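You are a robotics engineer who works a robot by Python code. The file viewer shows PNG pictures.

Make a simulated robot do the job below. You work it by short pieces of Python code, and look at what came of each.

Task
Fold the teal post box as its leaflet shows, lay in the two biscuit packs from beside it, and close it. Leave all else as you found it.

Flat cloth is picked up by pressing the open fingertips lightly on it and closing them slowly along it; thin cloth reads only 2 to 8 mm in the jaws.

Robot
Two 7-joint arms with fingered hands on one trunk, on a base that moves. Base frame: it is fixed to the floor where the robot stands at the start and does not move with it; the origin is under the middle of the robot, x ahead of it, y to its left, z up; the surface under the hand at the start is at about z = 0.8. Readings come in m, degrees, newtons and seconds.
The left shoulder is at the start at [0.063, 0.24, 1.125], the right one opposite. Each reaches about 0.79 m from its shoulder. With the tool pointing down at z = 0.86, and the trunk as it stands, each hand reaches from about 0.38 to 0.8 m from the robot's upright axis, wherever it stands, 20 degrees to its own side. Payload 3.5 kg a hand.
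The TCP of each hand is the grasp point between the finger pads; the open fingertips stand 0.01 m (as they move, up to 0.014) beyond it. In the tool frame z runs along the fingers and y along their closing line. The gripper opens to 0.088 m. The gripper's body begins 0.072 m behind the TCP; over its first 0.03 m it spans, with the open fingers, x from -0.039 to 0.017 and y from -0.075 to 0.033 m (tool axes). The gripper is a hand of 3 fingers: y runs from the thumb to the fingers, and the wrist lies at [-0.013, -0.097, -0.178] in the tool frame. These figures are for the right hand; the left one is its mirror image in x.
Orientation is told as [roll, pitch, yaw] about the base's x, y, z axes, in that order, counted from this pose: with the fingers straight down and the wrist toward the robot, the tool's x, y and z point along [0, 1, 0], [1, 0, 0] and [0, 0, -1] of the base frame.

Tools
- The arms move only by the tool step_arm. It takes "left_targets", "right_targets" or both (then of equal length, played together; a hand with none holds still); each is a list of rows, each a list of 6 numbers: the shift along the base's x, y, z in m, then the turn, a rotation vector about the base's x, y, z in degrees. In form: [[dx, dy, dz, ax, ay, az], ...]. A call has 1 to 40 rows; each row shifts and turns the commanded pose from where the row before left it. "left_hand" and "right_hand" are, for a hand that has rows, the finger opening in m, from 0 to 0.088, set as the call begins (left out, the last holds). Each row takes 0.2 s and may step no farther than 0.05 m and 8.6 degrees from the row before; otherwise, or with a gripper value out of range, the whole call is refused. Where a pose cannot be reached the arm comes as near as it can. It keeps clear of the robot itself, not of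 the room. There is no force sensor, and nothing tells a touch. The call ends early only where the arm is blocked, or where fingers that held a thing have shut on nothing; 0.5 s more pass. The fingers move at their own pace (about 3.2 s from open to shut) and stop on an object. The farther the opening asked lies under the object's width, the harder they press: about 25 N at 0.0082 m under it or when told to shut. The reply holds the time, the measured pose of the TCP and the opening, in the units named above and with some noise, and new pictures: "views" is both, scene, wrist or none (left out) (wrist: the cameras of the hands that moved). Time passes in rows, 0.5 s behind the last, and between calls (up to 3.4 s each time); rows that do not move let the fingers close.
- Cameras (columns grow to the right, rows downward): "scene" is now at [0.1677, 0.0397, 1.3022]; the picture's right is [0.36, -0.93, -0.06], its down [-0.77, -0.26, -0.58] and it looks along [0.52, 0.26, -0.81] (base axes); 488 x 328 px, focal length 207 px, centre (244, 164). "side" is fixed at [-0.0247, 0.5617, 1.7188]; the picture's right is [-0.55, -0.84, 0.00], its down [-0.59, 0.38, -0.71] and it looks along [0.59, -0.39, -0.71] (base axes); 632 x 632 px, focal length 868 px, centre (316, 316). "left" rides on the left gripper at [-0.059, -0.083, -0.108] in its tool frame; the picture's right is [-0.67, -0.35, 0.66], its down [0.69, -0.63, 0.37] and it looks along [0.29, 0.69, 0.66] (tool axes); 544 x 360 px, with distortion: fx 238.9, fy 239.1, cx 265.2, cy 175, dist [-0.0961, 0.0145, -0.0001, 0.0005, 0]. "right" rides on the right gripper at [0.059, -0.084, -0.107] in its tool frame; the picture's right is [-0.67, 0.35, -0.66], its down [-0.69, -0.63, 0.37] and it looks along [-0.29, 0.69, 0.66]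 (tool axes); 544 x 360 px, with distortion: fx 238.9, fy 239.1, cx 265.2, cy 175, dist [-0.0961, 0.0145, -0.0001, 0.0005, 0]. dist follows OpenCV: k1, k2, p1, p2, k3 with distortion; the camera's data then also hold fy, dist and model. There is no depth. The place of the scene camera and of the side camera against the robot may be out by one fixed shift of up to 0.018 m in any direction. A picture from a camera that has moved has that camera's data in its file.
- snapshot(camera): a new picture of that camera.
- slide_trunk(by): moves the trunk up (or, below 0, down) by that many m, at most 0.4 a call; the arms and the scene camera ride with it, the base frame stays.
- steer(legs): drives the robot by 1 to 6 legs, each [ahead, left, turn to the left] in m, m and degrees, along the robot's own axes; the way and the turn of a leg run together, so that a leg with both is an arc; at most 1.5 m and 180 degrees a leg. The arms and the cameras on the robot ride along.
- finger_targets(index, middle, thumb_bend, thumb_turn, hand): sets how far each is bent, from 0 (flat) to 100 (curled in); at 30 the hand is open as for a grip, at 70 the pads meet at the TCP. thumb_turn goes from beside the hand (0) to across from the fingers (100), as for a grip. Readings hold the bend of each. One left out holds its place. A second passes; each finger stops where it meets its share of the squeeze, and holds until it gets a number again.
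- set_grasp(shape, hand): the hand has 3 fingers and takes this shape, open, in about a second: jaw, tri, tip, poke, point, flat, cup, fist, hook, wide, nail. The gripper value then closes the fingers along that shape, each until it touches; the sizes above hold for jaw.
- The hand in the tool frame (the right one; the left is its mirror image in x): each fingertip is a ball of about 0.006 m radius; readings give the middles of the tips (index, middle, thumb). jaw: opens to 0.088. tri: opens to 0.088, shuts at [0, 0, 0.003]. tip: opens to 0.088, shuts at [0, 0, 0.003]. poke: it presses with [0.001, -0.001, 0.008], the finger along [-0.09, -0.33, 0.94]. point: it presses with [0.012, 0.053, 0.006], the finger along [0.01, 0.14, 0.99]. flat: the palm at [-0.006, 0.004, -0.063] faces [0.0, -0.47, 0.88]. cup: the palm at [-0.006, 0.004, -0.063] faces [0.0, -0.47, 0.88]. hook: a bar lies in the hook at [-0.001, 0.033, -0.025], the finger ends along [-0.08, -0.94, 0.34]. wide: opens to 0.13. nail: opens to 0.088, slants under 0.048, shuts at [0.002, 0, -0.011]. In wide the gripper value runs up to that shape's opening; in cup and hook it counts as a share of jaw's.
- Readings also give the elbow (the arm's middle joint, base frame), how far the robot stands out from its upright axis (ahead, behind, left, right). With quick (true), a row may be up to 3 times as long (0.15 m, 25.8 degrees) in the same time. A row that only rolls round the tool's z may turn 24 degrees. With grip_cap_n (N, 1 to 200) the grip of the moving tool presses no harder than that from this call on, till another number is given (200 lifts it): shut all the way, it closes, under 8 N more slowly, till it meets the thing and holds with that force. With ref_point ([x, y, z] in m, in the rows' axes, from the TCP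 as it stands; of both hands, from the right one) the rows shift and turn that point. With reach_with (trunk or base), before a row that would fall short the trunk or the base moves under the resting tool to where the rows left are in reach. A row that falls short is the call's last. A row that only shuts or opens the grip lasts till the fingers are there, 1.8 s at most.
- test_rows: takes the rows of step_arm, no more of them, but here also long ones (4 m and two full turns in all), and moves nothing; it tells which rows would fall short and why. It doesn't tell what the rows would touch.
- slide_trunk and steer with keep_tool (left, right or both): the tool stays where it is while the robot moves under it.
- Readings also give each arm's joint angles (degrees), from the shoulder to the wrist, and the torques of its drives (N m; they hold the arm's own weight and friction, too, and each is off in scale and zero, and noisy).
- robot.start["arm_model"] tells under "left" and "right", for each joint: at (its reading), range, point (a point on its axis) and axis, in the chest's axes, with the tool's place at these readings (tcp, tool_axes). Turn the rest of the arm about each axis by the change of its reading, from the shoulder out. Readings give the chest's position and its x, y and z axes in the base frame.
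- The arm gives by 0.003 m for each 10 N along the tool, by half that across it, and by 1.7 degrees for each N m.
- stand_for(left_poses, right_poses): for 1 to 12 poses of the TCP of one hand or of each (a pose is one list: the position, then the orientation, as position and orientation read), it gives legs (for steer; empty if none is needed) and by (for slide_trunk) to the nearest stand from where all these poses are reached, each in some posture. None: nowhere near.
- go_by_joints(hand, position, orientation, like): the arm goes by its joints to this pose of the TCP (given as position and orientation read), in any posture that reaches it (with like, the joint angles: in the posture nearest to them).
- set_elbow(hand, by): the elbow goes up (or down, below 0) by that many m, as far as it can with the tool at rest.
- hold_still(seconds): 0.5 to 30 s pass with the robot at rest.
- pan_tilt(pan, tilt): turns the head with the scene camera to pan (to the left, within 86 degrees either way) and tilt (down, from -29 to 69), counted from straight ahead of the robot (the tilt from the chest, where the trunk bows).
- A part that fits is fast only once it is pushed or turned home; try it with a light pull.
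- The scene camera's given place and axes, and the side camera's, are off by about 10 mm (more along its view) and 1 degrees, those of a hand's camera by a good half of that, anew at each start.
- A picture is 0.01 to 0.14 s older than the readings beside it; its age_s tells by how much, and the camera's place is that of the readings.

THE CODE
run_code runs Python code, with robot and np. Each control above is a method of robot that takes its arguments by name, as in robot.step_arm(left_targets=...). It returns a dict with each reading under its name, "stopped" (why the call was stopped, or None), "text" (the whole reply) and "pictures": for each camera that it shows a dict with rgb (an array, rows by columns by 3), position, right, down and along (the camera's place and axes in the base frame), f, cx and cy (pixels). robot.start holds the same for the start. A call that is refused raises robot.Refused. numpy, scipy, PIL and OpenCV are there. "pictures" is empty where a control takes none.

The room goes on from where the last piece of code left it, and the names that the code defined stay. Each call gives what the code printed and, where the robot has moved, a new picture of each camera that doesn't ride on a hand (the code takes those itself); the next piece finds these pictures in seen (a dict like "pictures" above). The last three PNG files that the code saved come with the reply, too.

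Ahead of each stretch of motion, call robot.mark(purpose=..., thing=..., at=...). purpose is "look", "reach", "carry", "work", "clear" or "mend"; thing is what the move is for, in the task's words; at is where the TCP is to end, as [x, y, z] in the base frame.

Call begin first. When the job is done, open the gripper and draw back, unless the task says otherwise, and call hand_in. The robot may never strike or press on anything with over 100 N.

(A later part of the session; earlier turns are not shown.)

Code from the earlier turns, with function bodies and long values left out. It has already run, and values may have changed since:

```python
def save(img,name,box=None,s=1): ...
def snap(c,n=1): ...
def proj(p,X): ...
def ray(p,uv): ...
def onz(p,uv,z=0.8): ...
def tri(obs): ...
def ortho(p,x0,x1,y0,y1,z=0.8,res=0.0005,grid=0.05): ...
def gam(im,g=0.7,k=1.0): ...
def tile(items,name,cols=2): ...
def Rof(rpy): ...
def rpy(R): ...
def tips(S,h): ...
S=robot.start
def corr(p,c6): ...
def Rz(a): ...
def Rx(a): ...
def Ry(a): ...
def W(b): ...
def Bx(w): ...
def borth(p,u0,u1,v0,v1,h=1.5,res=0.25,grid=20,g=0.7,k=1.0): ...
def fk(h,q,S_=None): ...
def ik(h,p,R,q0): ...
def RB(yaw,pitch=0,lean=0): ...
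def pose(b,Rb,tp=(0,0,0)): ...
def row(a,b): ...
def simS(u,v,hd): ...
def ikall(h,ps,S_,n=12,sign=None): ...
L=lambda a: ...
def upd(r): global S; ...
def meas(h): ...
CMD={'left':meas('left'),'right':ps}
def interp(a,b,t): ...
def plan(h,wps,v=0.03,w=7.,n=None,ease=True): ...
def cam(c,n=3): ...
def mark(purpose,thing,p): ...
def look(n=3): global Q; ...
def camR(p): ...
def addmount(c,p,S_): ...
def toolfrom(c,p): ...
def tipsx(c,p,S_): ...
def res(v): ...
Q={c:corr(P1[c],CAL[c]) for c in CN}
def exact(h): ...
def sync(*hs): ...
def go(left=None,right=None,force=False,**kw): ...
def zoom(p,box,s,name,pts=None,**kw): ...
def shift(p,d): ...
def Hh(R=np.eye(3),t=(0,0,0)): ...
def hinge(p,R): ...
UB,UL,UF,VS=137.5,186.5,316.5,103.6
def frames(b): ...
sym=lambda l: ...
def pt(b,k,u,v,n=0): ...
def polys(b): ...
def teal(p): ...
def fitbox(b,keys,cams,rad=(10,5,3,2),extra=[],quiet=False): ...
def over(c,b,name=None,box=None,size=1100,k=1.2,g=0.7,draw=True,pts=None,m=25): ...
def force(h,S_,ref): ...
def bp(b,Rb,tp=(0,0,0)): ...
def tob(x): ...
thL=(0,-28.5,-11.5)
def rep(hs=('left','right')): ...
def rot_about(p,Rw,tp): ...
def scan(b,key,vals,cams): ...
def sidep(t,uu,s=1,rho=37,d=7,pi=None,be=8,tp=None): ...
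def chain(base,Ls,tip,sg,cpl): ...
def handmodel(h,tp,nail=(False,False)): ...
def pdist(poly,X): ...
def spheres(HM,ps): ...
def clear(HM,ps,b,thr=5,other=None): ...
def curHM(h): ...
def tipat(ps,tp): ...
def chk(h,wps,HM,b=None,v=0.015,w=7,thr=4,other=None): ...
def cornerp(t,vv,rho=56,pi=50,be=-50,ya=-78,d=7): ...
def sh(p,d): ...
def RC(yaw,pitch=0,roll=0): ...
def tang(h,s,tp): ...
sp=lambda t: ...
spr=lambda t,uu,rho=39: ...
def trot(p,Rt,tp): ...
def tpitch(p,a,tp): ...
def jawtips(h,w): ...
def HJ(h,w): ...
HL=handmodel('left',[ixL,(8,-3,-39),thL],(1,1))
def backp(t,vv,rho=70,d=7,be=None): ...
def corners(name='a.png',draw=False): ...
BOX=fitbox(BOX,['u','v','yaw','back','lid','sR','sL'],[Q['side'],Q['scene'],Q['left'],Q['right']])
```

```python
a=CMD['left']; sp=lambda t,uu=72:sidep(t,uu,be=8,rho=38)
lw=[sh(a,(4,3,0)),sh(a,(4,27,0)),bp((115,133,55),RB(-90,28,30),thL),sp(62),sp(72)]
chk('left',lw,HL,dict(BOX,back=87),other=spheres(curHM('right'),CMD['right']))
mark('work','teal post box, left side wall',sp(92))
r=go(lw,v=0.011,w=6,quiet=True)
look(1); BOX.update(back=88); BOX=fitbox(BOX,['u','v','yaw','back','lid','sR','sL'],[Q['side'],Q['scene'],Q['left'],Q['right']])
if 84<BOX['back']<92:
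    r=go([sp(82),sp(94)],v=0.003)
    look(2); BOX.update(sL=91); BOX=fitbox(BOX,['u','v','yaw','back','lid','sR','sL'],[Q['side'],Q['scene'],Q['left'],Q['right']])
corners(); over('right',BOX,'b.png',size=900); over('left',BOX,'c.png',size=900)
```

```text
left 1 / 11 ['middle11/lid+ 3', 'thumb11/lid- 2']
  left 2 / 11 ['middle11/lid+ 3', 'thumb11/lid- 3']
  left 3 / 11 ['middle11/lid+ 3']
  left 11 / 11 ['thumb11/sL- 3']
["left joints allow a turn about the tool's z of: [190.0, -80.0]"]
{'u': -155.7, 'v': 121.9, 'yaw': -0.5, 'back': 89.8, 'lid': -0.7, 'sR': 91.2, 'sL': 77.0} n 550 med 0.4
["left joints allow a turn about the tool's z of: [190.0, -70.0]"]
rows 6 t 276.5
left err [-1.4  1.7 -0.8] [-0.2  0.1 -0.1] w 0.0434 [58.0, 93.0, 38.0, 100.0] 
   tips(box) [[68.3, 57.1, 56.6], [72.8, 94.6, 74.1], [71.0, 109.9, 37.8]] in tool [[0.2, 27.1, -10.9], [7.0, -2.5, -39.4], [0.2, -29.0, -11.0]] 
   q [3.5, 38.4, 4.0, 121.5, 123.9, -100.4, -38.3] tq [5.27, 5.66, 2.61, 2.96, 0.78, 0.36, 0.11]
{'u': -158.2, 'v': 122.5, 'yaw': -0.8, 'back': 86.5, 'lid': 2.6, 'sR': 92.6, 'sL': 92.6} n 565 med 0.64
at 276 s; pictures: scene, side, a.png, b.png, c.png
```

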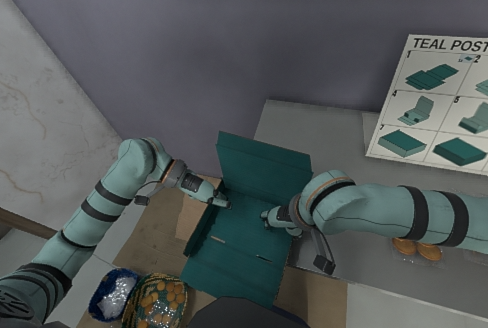

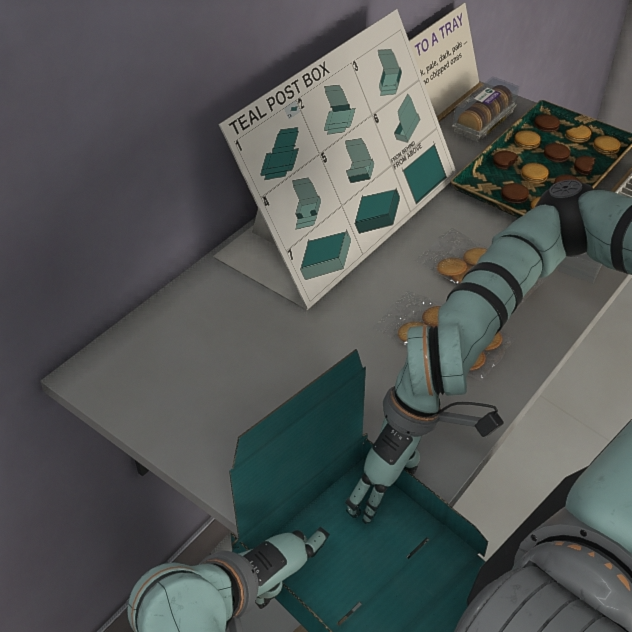

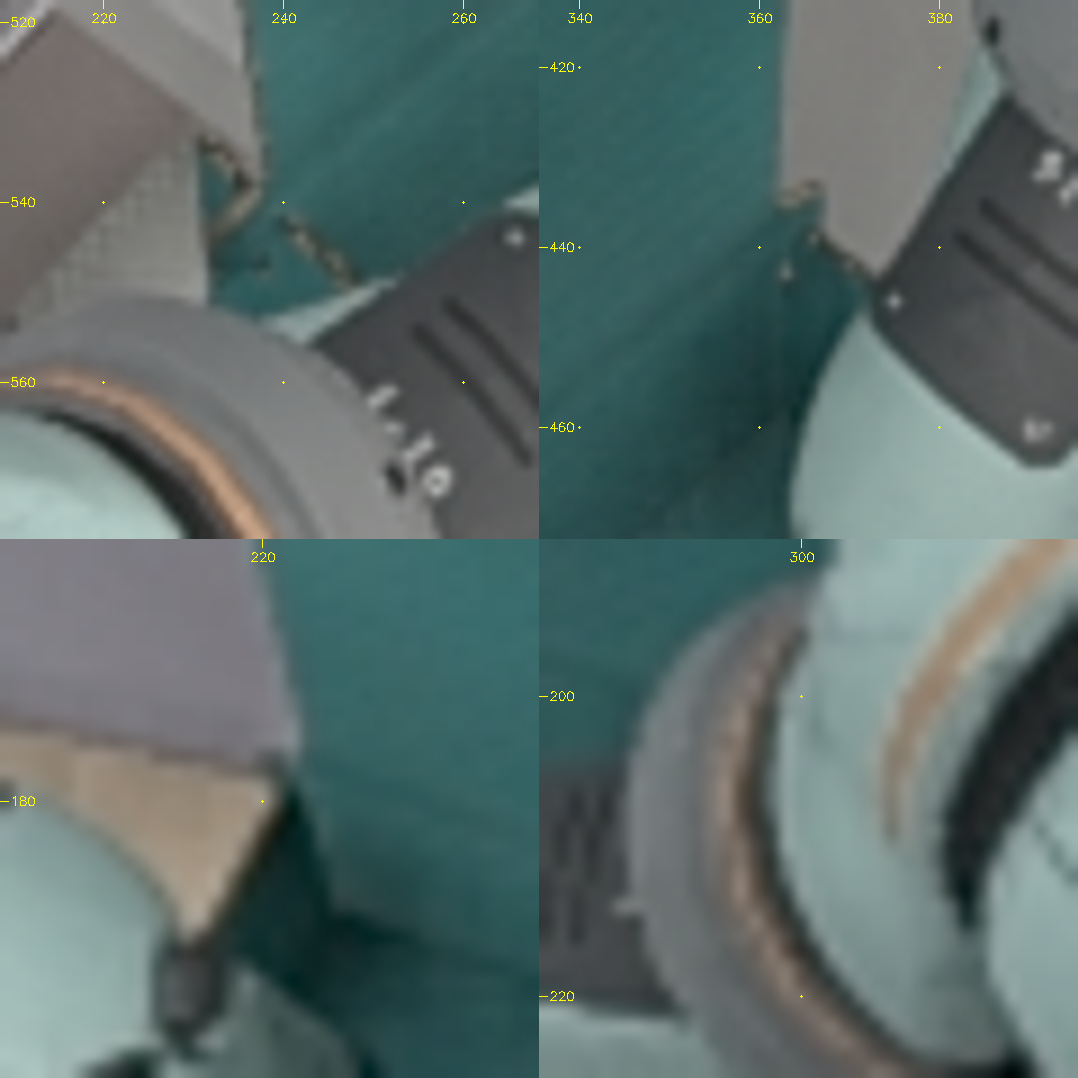

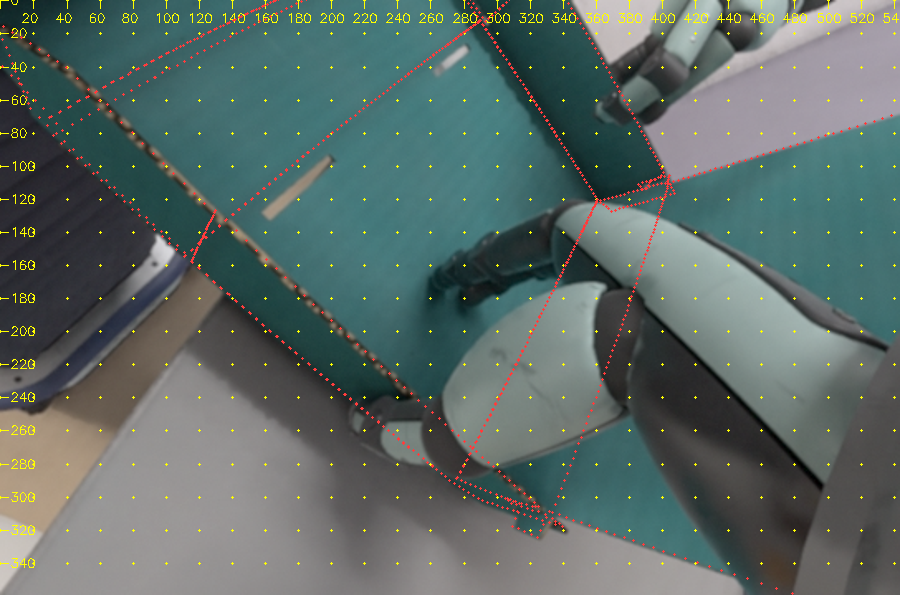

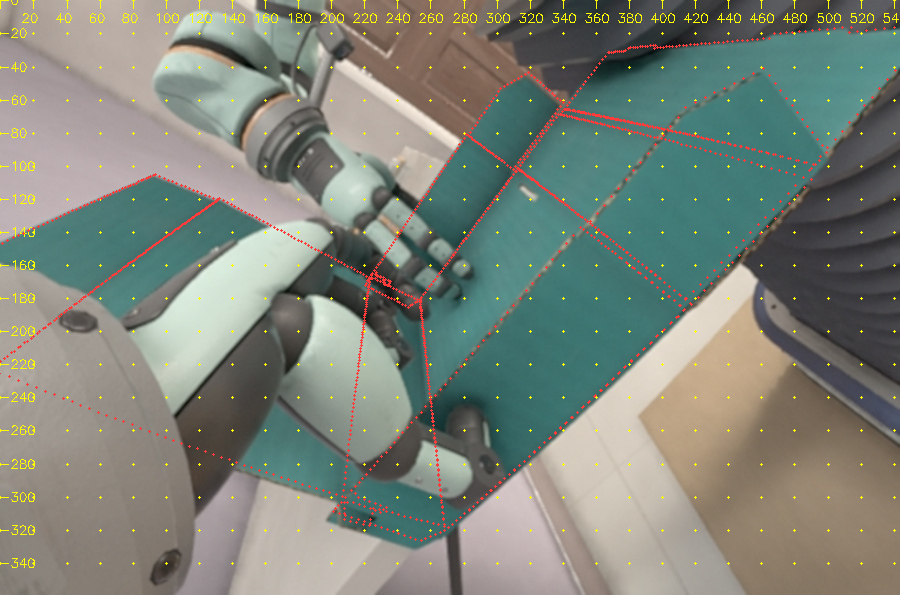

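```python
BOX=fitbox(BOX,['u','v','yaw','back','lid'],[Q['side'],Q['scene']])
d=np.array([-88-BOX['u'],-5-BOX['v'],0])
l0=sh(CMD['left'],(0,-1.5,0)); r0=sh(CMD['right'],(0,0,2.6))
mark('carry','teal post box',shift(r0,d))
r=go([l0,shift(l0,d*0.02),shift(l0,d)],[r0,shift(r0,d)],v=0.008)
look(2); BOX.update(u=-88,v=-5); BOX=fitbox(BOX,['u','v','yaw','back','lid','sR','sL'],[Q['side'],Q['scene']])
corners(); over('right',BOX,'b.png',size=900); over('left',BOX,'c.png',size=900)
```

```text
{'u': -155.5, 'v': 122.5, 'yaw': -0.8, 'back': 89.8, 'lid': -0.8} n 352 med 0.38
["left joints allow a turn about the tool's z of: [210.0, -90.0]", "right joints allow a turn about the tool's z of: [90.0, -250.0]"]
rows 22 t 281.8
left err [-1.   2.7 -1.2] [-0.2  0.1 -0.1] w 0.0437 [58.0, 93.0, 38.0, 100.0] 
   tips(box) [[137.5, -70.2, 56.2], [141.8, -32.7, 73.7], [139.0, -17.2, 38.6]] in tool [[0.2, 27.1, -10.9], [7.0, -2.5, -39.4], [-0.5, -28.8, -12.3]] 
   q [22.0, 24.9, -12.3, 113.6, 104.1, -95.8, -28.8] tq [7.8, 3.7, 2.57, 2.81, 0.45, 0.18, 0.12]
right err [ 0.4 -0.5  2. ] [ 0.2 -0.   0.2] w 0.063 [30.0, 29.0, 55.0, 98.0] 
   tips(box) [[143.0, -169.6, 9.2], [158.0, -169.2, 10.2], [141.1, -244.3, 30.6]] in tool [[4.6, 50.3, 2.7], [-10.4, 50.9, 2.9], [3.9, -27.4, 2.4]] 
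   q [69.9, 52.0, -72.0, 116.0, 91.6, -73.2, 9.3] tq [10.02, 3.07, 4.57, 0.95, -0.05, 0.04, -0.02]
{'u': -89.0, 'v': -6.5, 'yaw': -1.0, 'back': 90.0, 'lid': -1.1, 'sR': 92.9, 'sL': 93.1} n 463 med 0.33
at 282 s; pictures: scene, side, a.png, b.png, c.png
```

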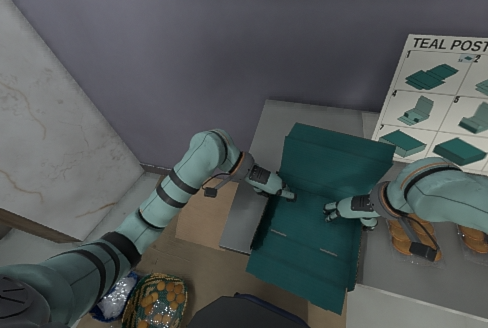

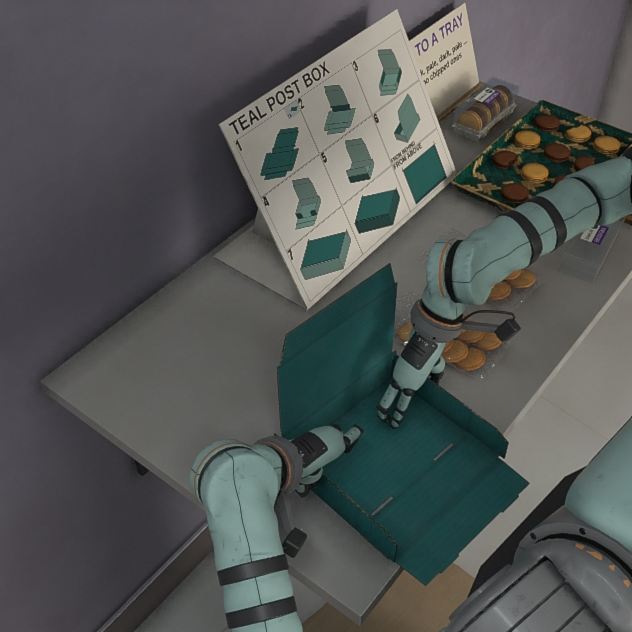

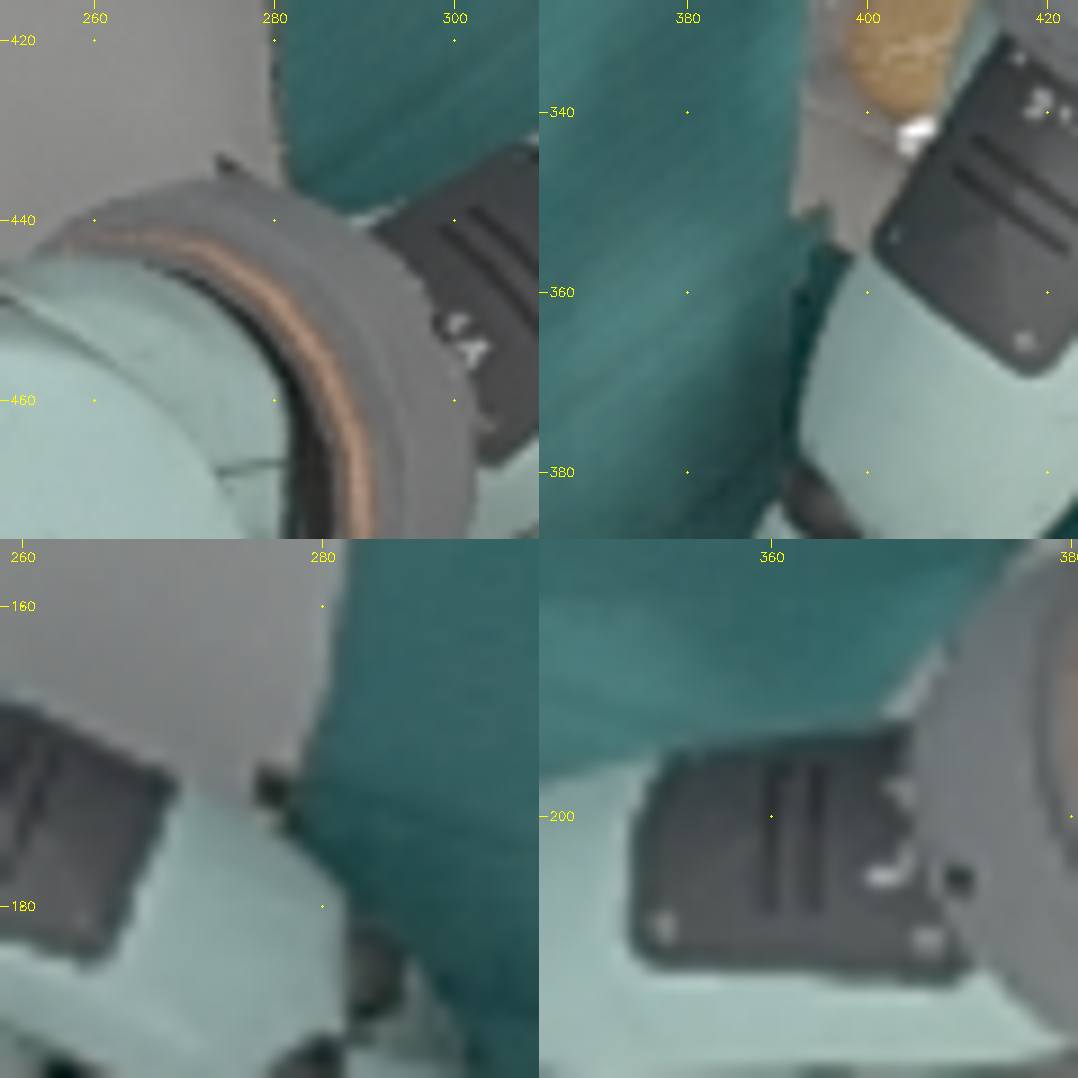

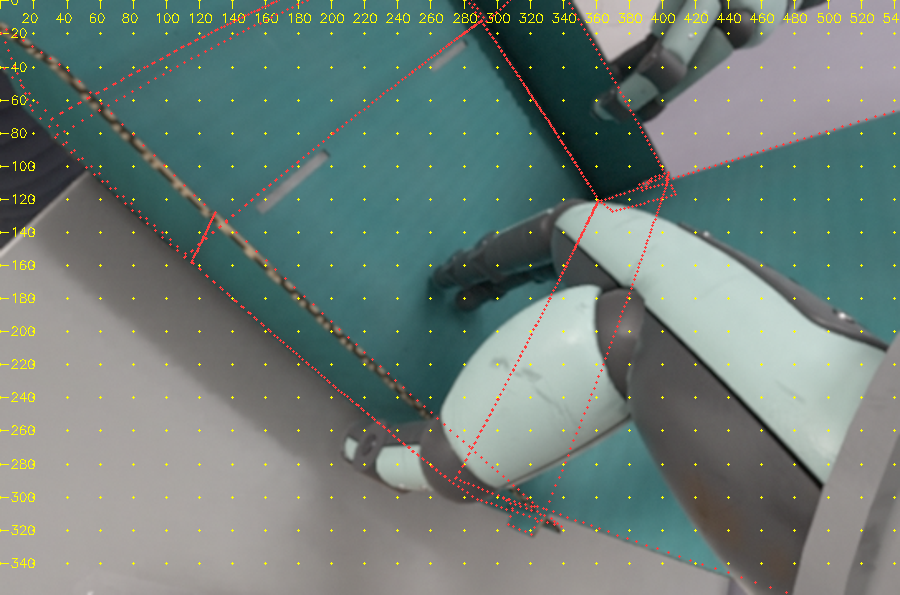

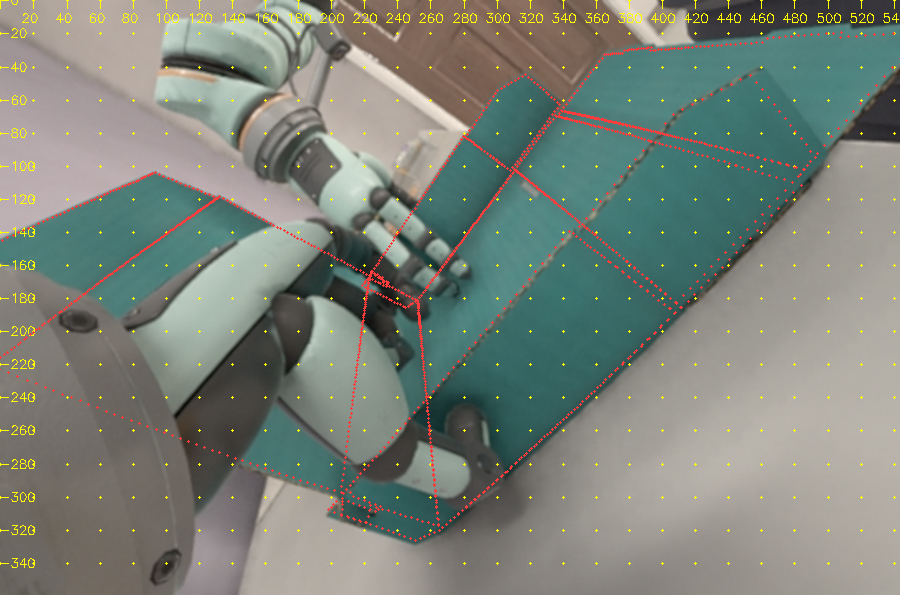

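```python
def earp(al,s=1,r=43,hh=27,d=7,ya=None,pi=22,tp=None):
    a=np.radians(al); ya=np.interp(al,[0,60,150],[-90,-80,-30]) if ya is None else ya
    return bp((2.5-r*np.cos(a)-d*np.sin(a),s*(VS-r*np.sin(a)+d*np.cos(a)),hh),RC(s*ya,pi,0),thL if tp is None else tp)
OR=spheres(curHM('right'),CMD['right'])
for al in(0,45,90,128,150): print(al,clear(HL,earp(al),dict(BOX,eL=al,sL=90),other=OR))
go([earp(a_) for a_ in range(0,151,15)],test=True,v=0.012)
mark('reach','teal post box, left ear',earp(0))
r=go([sh(CMD['left'],(-4,9,0)),earp(0,d=17)],[sh(CMD['right'],(0,0,-2.6)),sh(CMD['right'],(0,0,-2.6))],v=0.014,quiet=True)
look(2); BOX=fitbox(BOX,['u','v','yaw','back','lid','sR','sL'],[Q['side'],Q['scene']])
corners(); over('left',BOX,'c.png',size=900)
```

```text
0 ['thumb11/eL- 0']
45 ['thumb11/eL- 0']
90 ['thumb11/eL- 0']
128 ['thumb11/eL- 0', 'thenar11/eL- 2']
150 ['thumb1/eL- -2', 'thenar11/eL- -2']
25 every row is in reach
left fingertips at the last pose, as now bent (base frame): [[0.494, 0.195, 0.846], [0.46, 0.214, 0.861], [0.445, 0.212, 0.826]]
["left joints allow a turn about the tool's z of: [210.0, -50.0]", "right joints allow a turn about the tool's z of: [90.0, -250.0]"]
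{'u': -89.0, 'v': -6.6, 'yaw': -0.9, 'back': 89.8, 'lid': -0.7, 'sR': 92.2, 'sL': 91.6} n 484 med 0.33
at 284 s; pictures: scene, side, a.png, c.png
```

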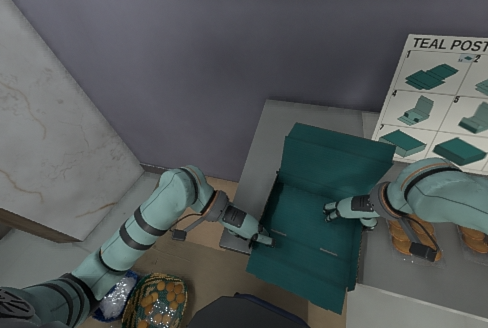

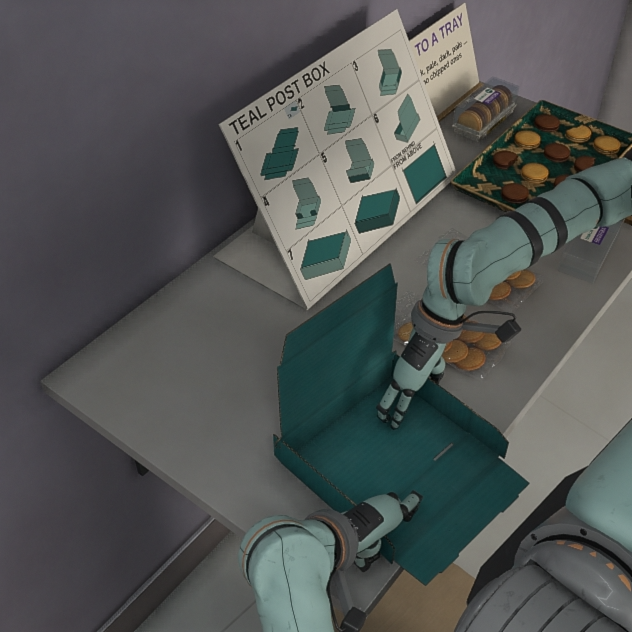

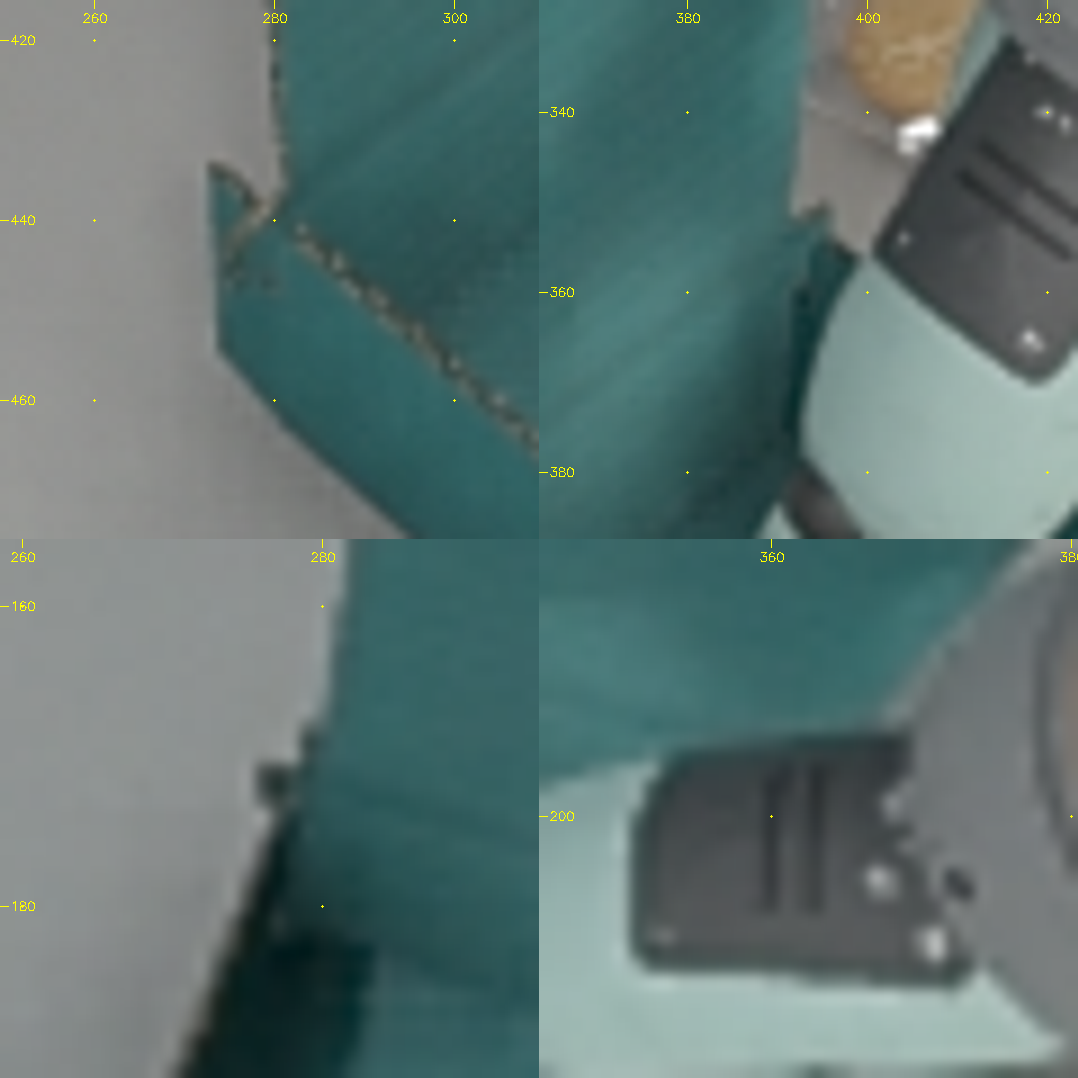

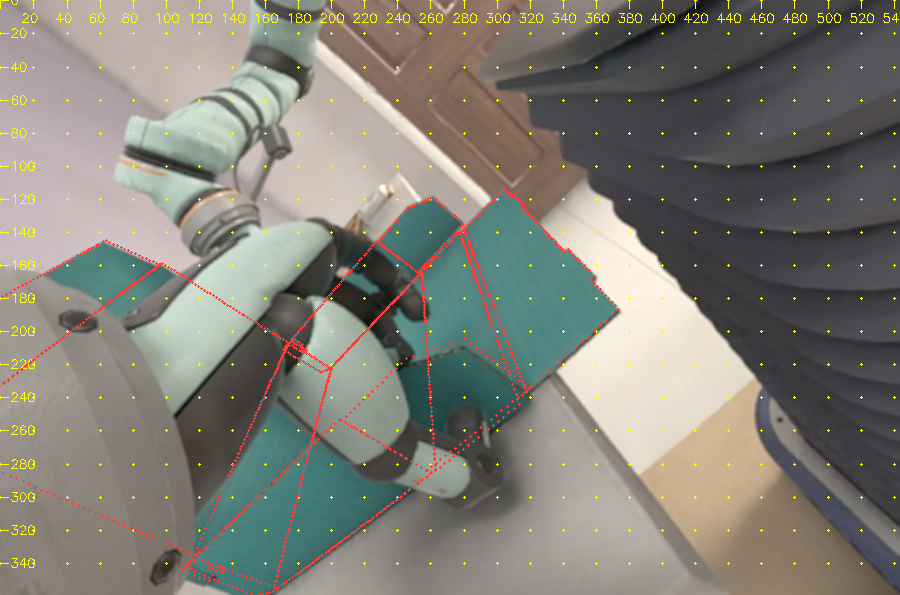

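```python
mark('work','teal post box, left ear',earp(125))
r=go([earp(a_) for a_ in(0,15,30,45,60,75,90,105,116,126)],v=0.009,w=5); TQL=list(S['left_joint torques'])
look(2); BOX['eL']=126; BOX=fitbox(BOX,['u','v','yaw','sL'],[Q['side'],Q['scene']])
over('side',BOX,'a.png',box=(260,420,440,590),size=900); over('left',BOX,'c.png',size=900); over('right',BOX,'b.png',size=900)
```

```text
["left joints allow a turn about the tool's z of: [270.0, -20.0]"]
rows 17 t 288.2
left err [-0.8  1.3 -1.4] [ 0.2 -0.  -0.1] w 0.0437 [58.0, 93.0, 38.0, 100.0] 
   tips(box) [[59.1, 30.6, 45.8], [36.0, 61.6, 61.3], [20.1, 66.0, 24.5]] in tool [[0.2, 27.1, -10.9], [7.0, -2.5, -39.4], [-0.9, -29.7, -10.7]] 
   q [2.7, 13.4, -23.7, 133.3, 43.4, -74.7, 9.1] tq [4.67, 0.23, 1.04, 3.19, 0.18, 0.14, 0.08]
{'u': -88.8, 'v': -6.7, 'yaw': -1.0, 'sL': 89.2} n 409 med 0.27
at 288 s; pictures: scene, side, a.png, c.png, b.png
```

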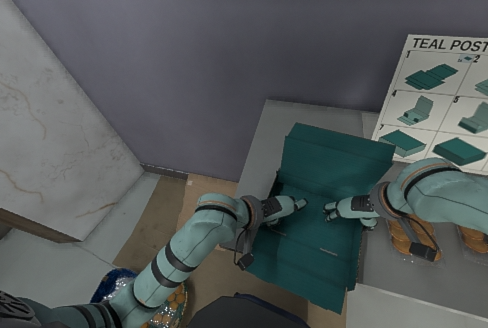

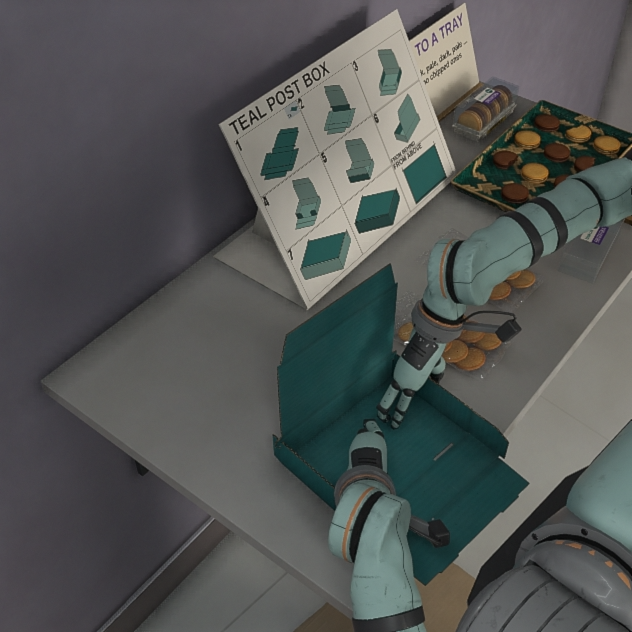

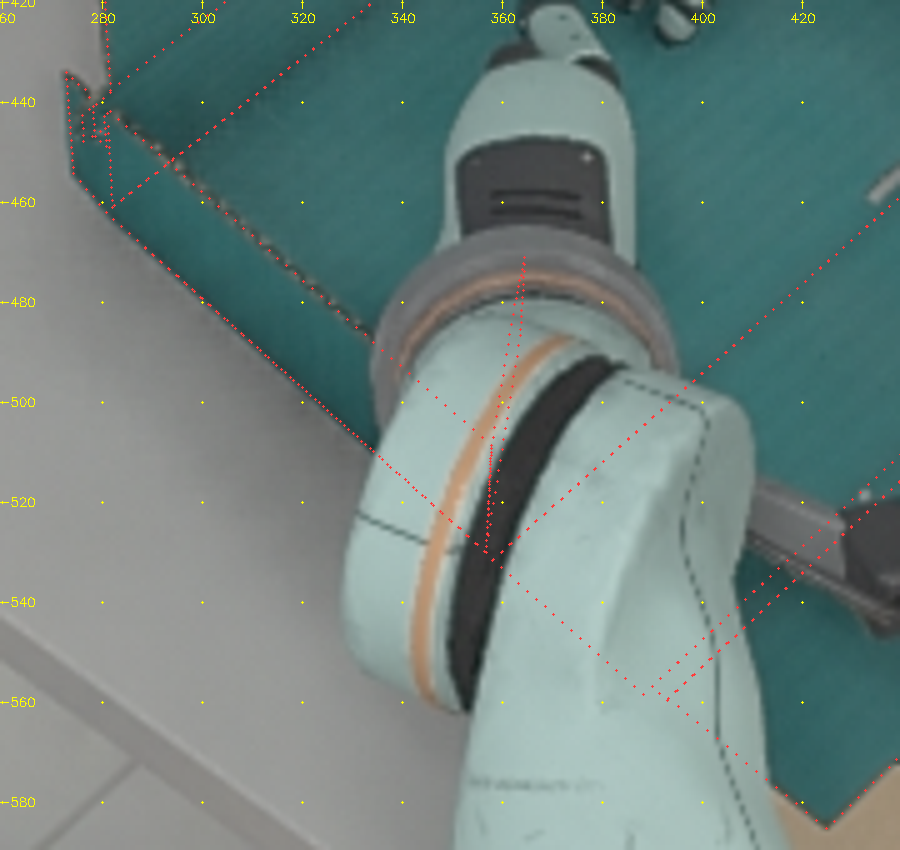

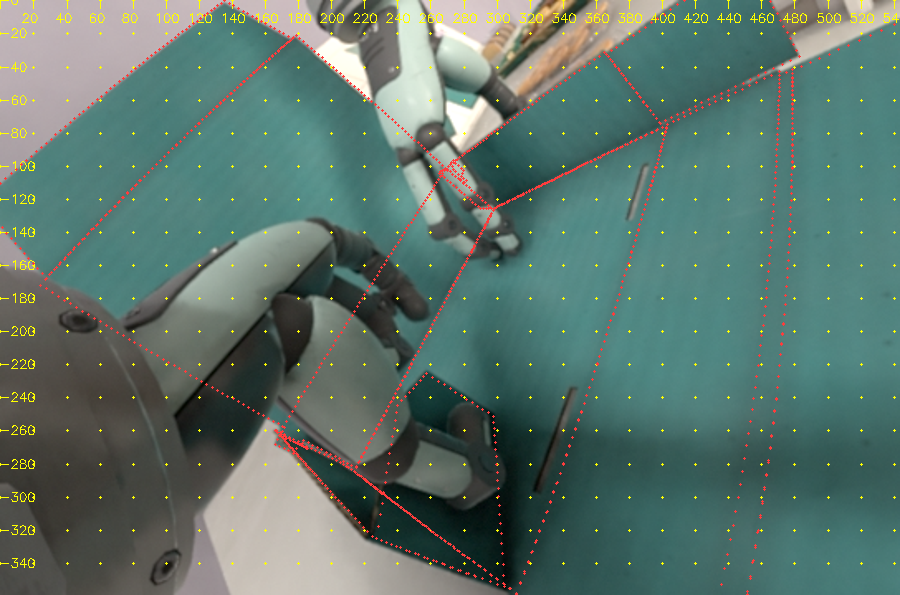

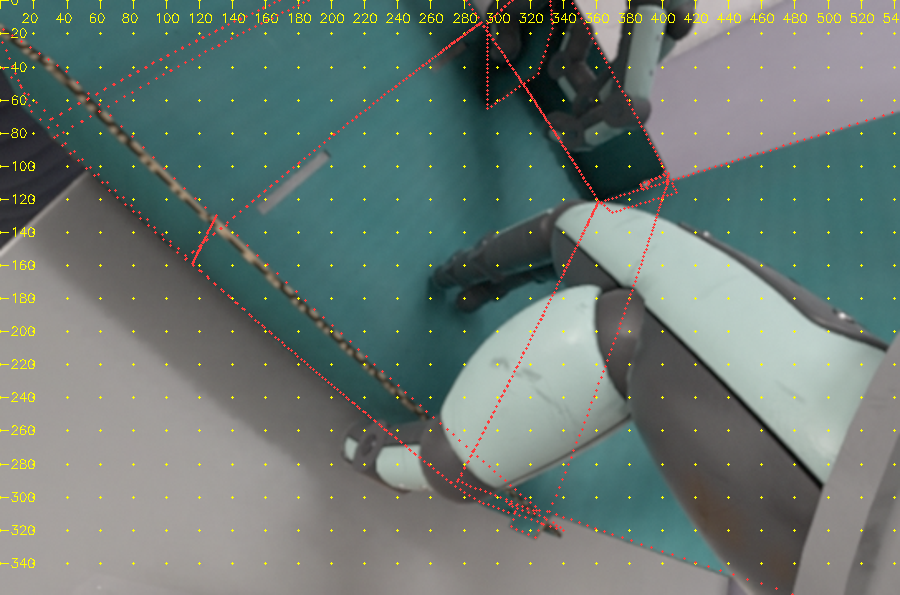

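```python
r=go([earp(135,hh=25,pi=19)],v=0.003,w=4)
r=upd(robot.hold_still(seconds=4))
look(2); BOX['eL']=135; BOX=fitbox(BOX,['u','v','yaw','sL'],[Q['side'],Q['scene']])
over('side',BOX,'a.png',box=(260,420,340,500),size=700); over('left',BOX,'c.png',box=(140,190,330,360),size=1000,g=0.55)
```

```text
["left joints allow a turn about the tool's z of: [280.0, -30.0]"]
rows 5 t 289.8
left err [-0.8  2.4 -0.3] [ 0.  -0.2 -0.1] w 0.0437 [58.0, 93.0, 38.0, 100.0] 
   tips(box) [[68.6, 38.1, 42.2], [43.5, 66.6, 59.5], [26.7, 71.2, 23.2]] in tool [[0.2, 27.1, -10.9], [7.0, -2.5, -39.4], [0.1, -29.6, -10.4]] 
   q [4.6, 13.6, -25.2, 133.1, 38.2, -78.3, 17.6] tq [4.62, -0.76, 0.86, 3.0, 0.09, 0.19, 0.09]
{'u': -88.9, 'v': -6.7, 'yaw': -1.0, 'sL': 88.4} n 393 med 0.27
at 294 s; pictures: scene, side, a.png, c.png
```

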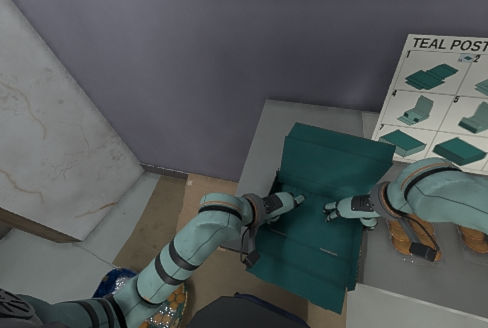

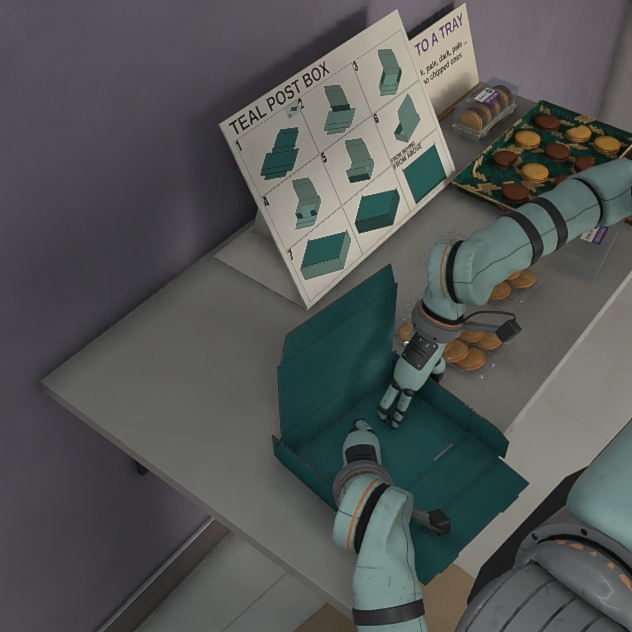

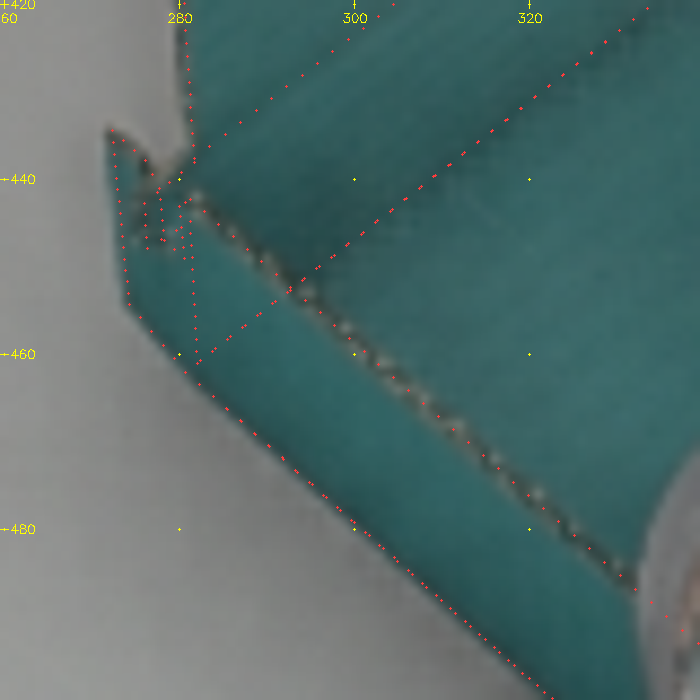

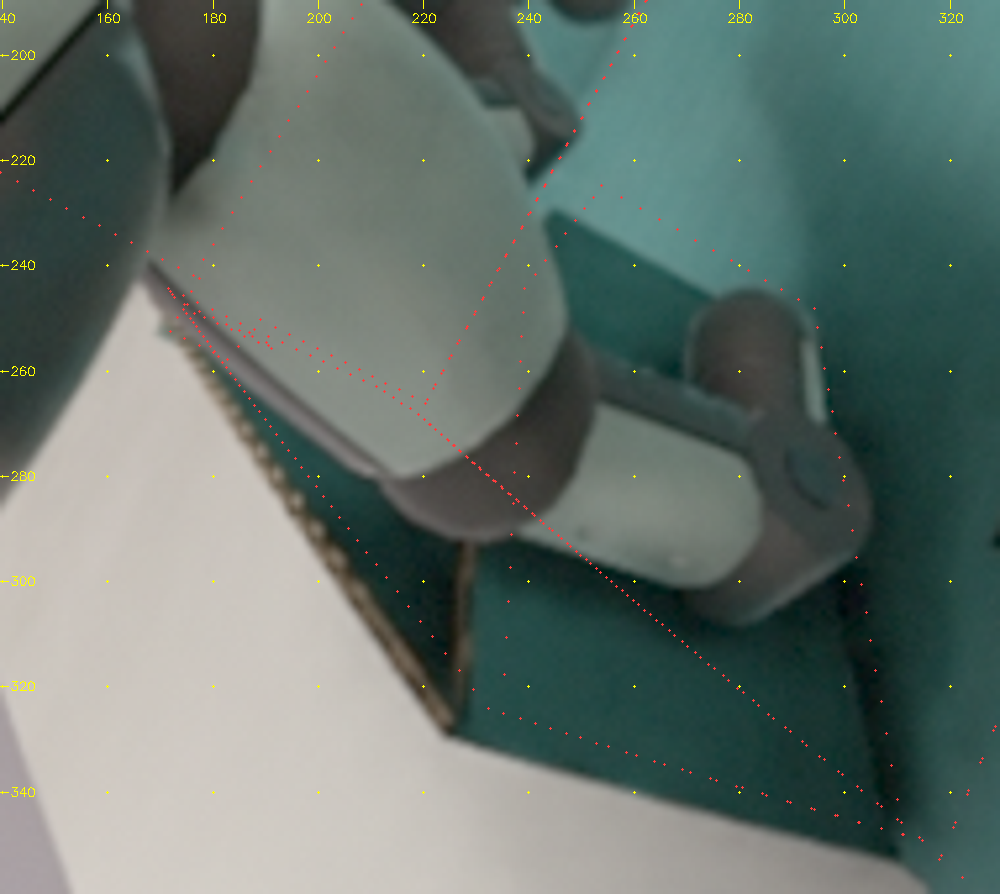

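```python
r=go([earp(144,hh=25,pi=17)],v=0.003,w=4,quiet=True)
r=upd(robot.hold_still(seconds=8))
look(1); BOX['eL']=144; BOX=fitbox(BOX,['sL'],[Q['side'],Q['scene']]); over('left',BOX,'b.png',box=(140,190,330,360),size=700,g=0.55)
mark('clear','teal post box, left ear',earp(60))
r=go([earp(a_) for a_ in(125,105,85,62)],v=0.012,w=7,quiet=True)
look(2); BOX['eL']=86; BOX=fitbox(BOX,['u','v','yaw','sL'],[Q['side'],Q['scene']])
over('scene',BOX,'a.png',size=900); over('left',BOX,'c.png',size=1100,g=0.6)
```

```text
["left joints allow a turn about the tool's z of: [350.0, -30.0]"]
{'sL': 83.4} n 386 med 0.3
["left joints allow a turn about the tool's z of: [240.0, -80.0]"]
{'u': -88.9, 'v': -6.7, 'yaw': -1.0, 'sL': 82.3} n 377 med 0.29
at 305 s; pictures: scene, side, b.png, a.png, c.png
```

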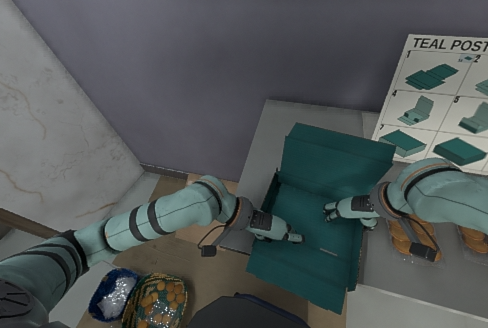

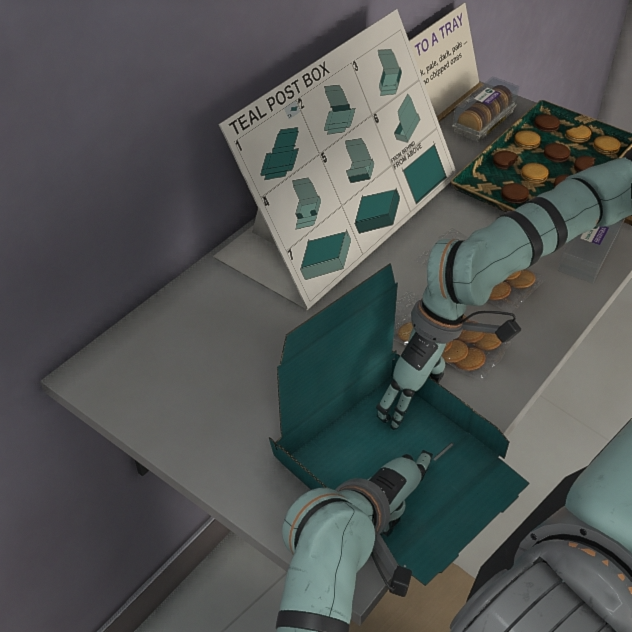

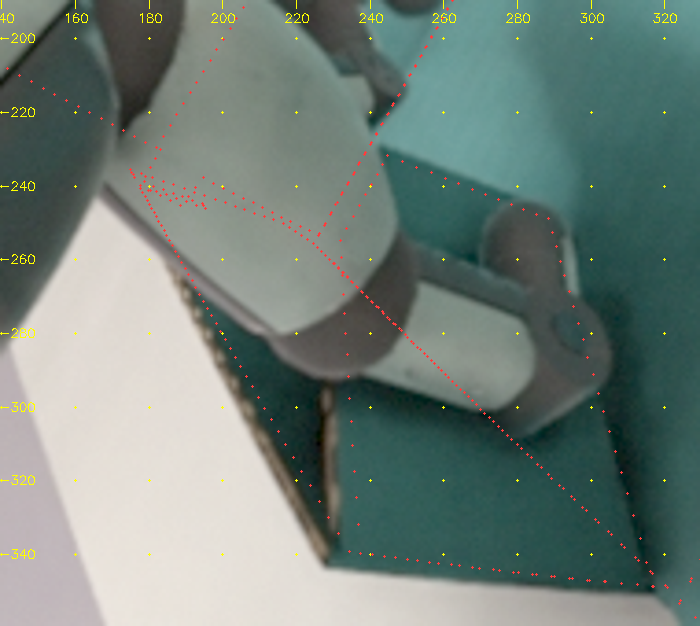

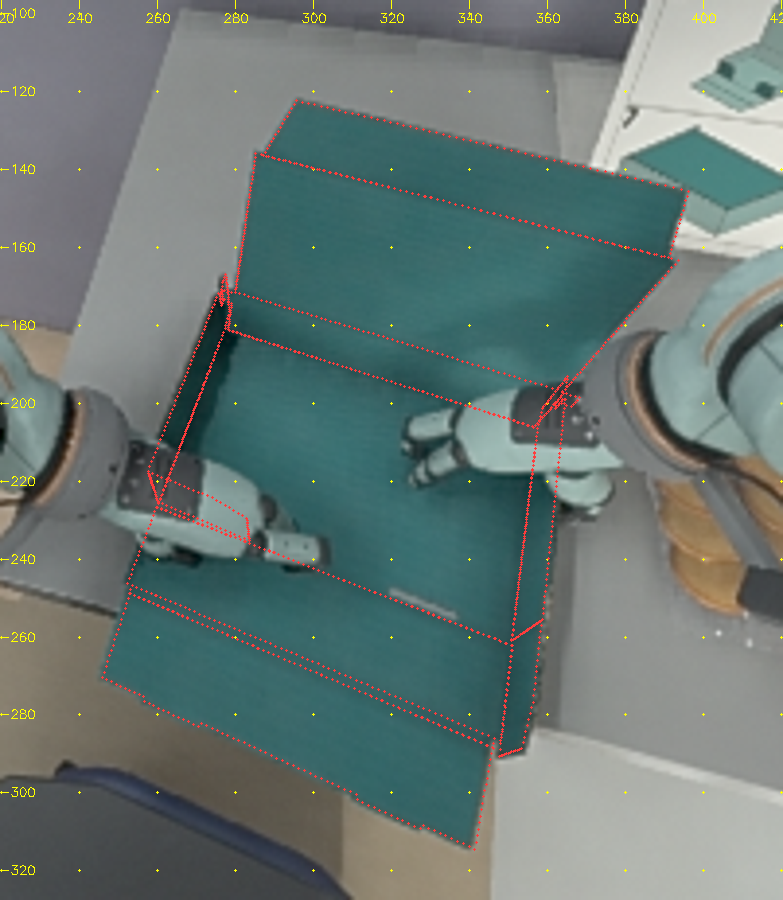

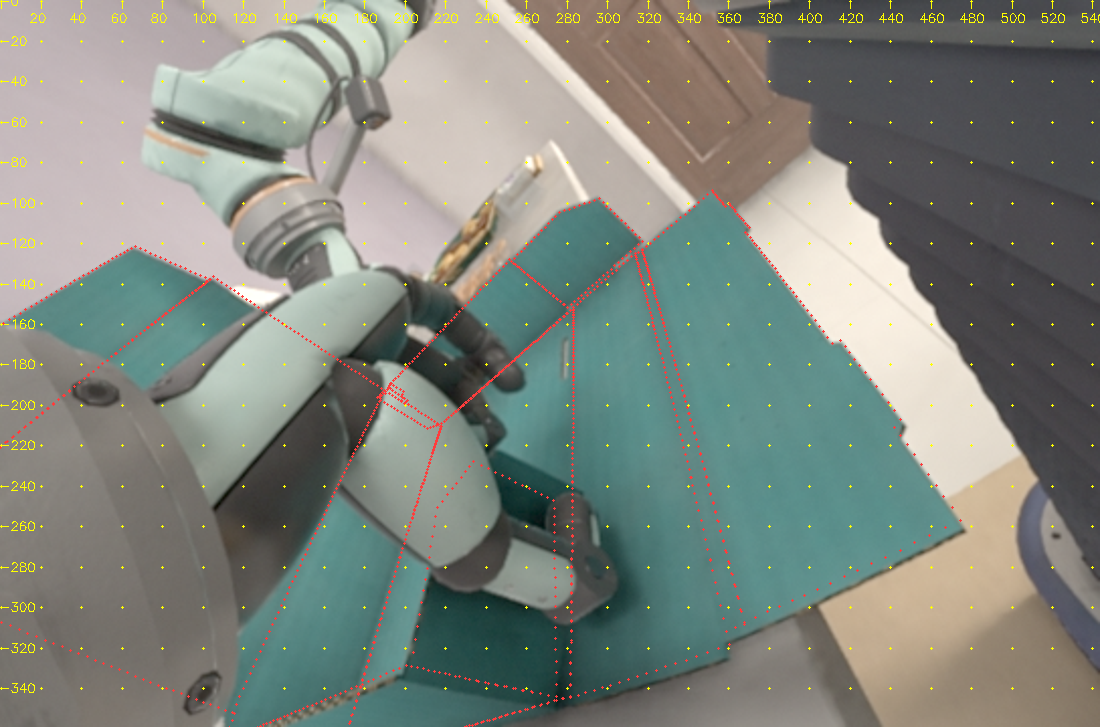

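```python
BOX['eL']=79
iL=(0,49.5,2); HLo=handmodel('left',[iL,(8,-3,-38),(0,-50,1)])
lhold=bp((86,17,5.4),RC(-90,-16,6),iL)
lw=[bp((-22,112,34),RC(-88,24,0),thL),bp((20,128,42),RC(-90,18,3),thL),bp((70,105,48),RC(-90,2,6)),sh(lhold,(-2,18,22))]
chk('left',lw,HL,other=OR); print(); chk('left',lw,HLo,other=OR); print(clear(HLo,lhold,dict(BOX,sL=91),other=OR))
mark('reach','teal post box, left side wall',lhold)
r=go(lw,lh=0.088,v=0.013,w=5); TQL=list(S['left_joint torques'])
look(1); BOX=fitbox(BOX,['u','v','yaw','sL'],[Q['side'],Q['scene']]); over('left',BOX,'c.png',size=1100,g=0.6)
```

```text
left 1 / 15 ['middle11/eL- -0']
  left 2 / 15 ['middle11/eL- -0']
  left 3 / 15 ['middle11/eL- 1']
  left 5 / 15 ['index17/eL- -1', 'middle11/eL- 3']
  left 6 / 15 ['index17/eL+ 2']

  left 1 / 15 ['middle11/eL- -1', 'thumb11/front+ 0', 'thumb/TABLE 2']
  left 2 / 15 ['middle11/eL- -1', 'thumb11/front+ 2', 'thumb/TABLE 4']
  left 3 / 15 ['middle11/eL- 1']
  left 5 / 15 ['middle11/eL- 3']
['index17/base+ -2', 'index/TABLE -1', 'thumb5/sL- -6']
["left joints allow a turn about the tool's z of: [140.0, -130.0]"]
rows 17 t 309.0
left err [-1.2  1.9 -1.7] [ 0.  -0.  -0.1] w 0.0863 [30.0, 93.0, 23.0, 97.0] 
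   tips(box) [[82.2, 36.0, 25.4], [84.0, 75.4, 80.3], [80.3, 132.5, 53.9]] in tool [[-0.5, 50.4, 2.0], [7.0, -2.5, -39.4], [0.4, -50.2, 1.2]] 
   q [57.2, 45.3, -52.6, 115.8, 95.1, -93.4, 8.9] tq [10.99, 4.05, 5.31, 1.72, 0.21, 0.05, 0.11]
{'u': -88.9, 'v': -6.5, 'yaw': -1.0, 'sL': 82.3} n 350 med 0.31
at 309 s; pictures: scene, side, c.png
```

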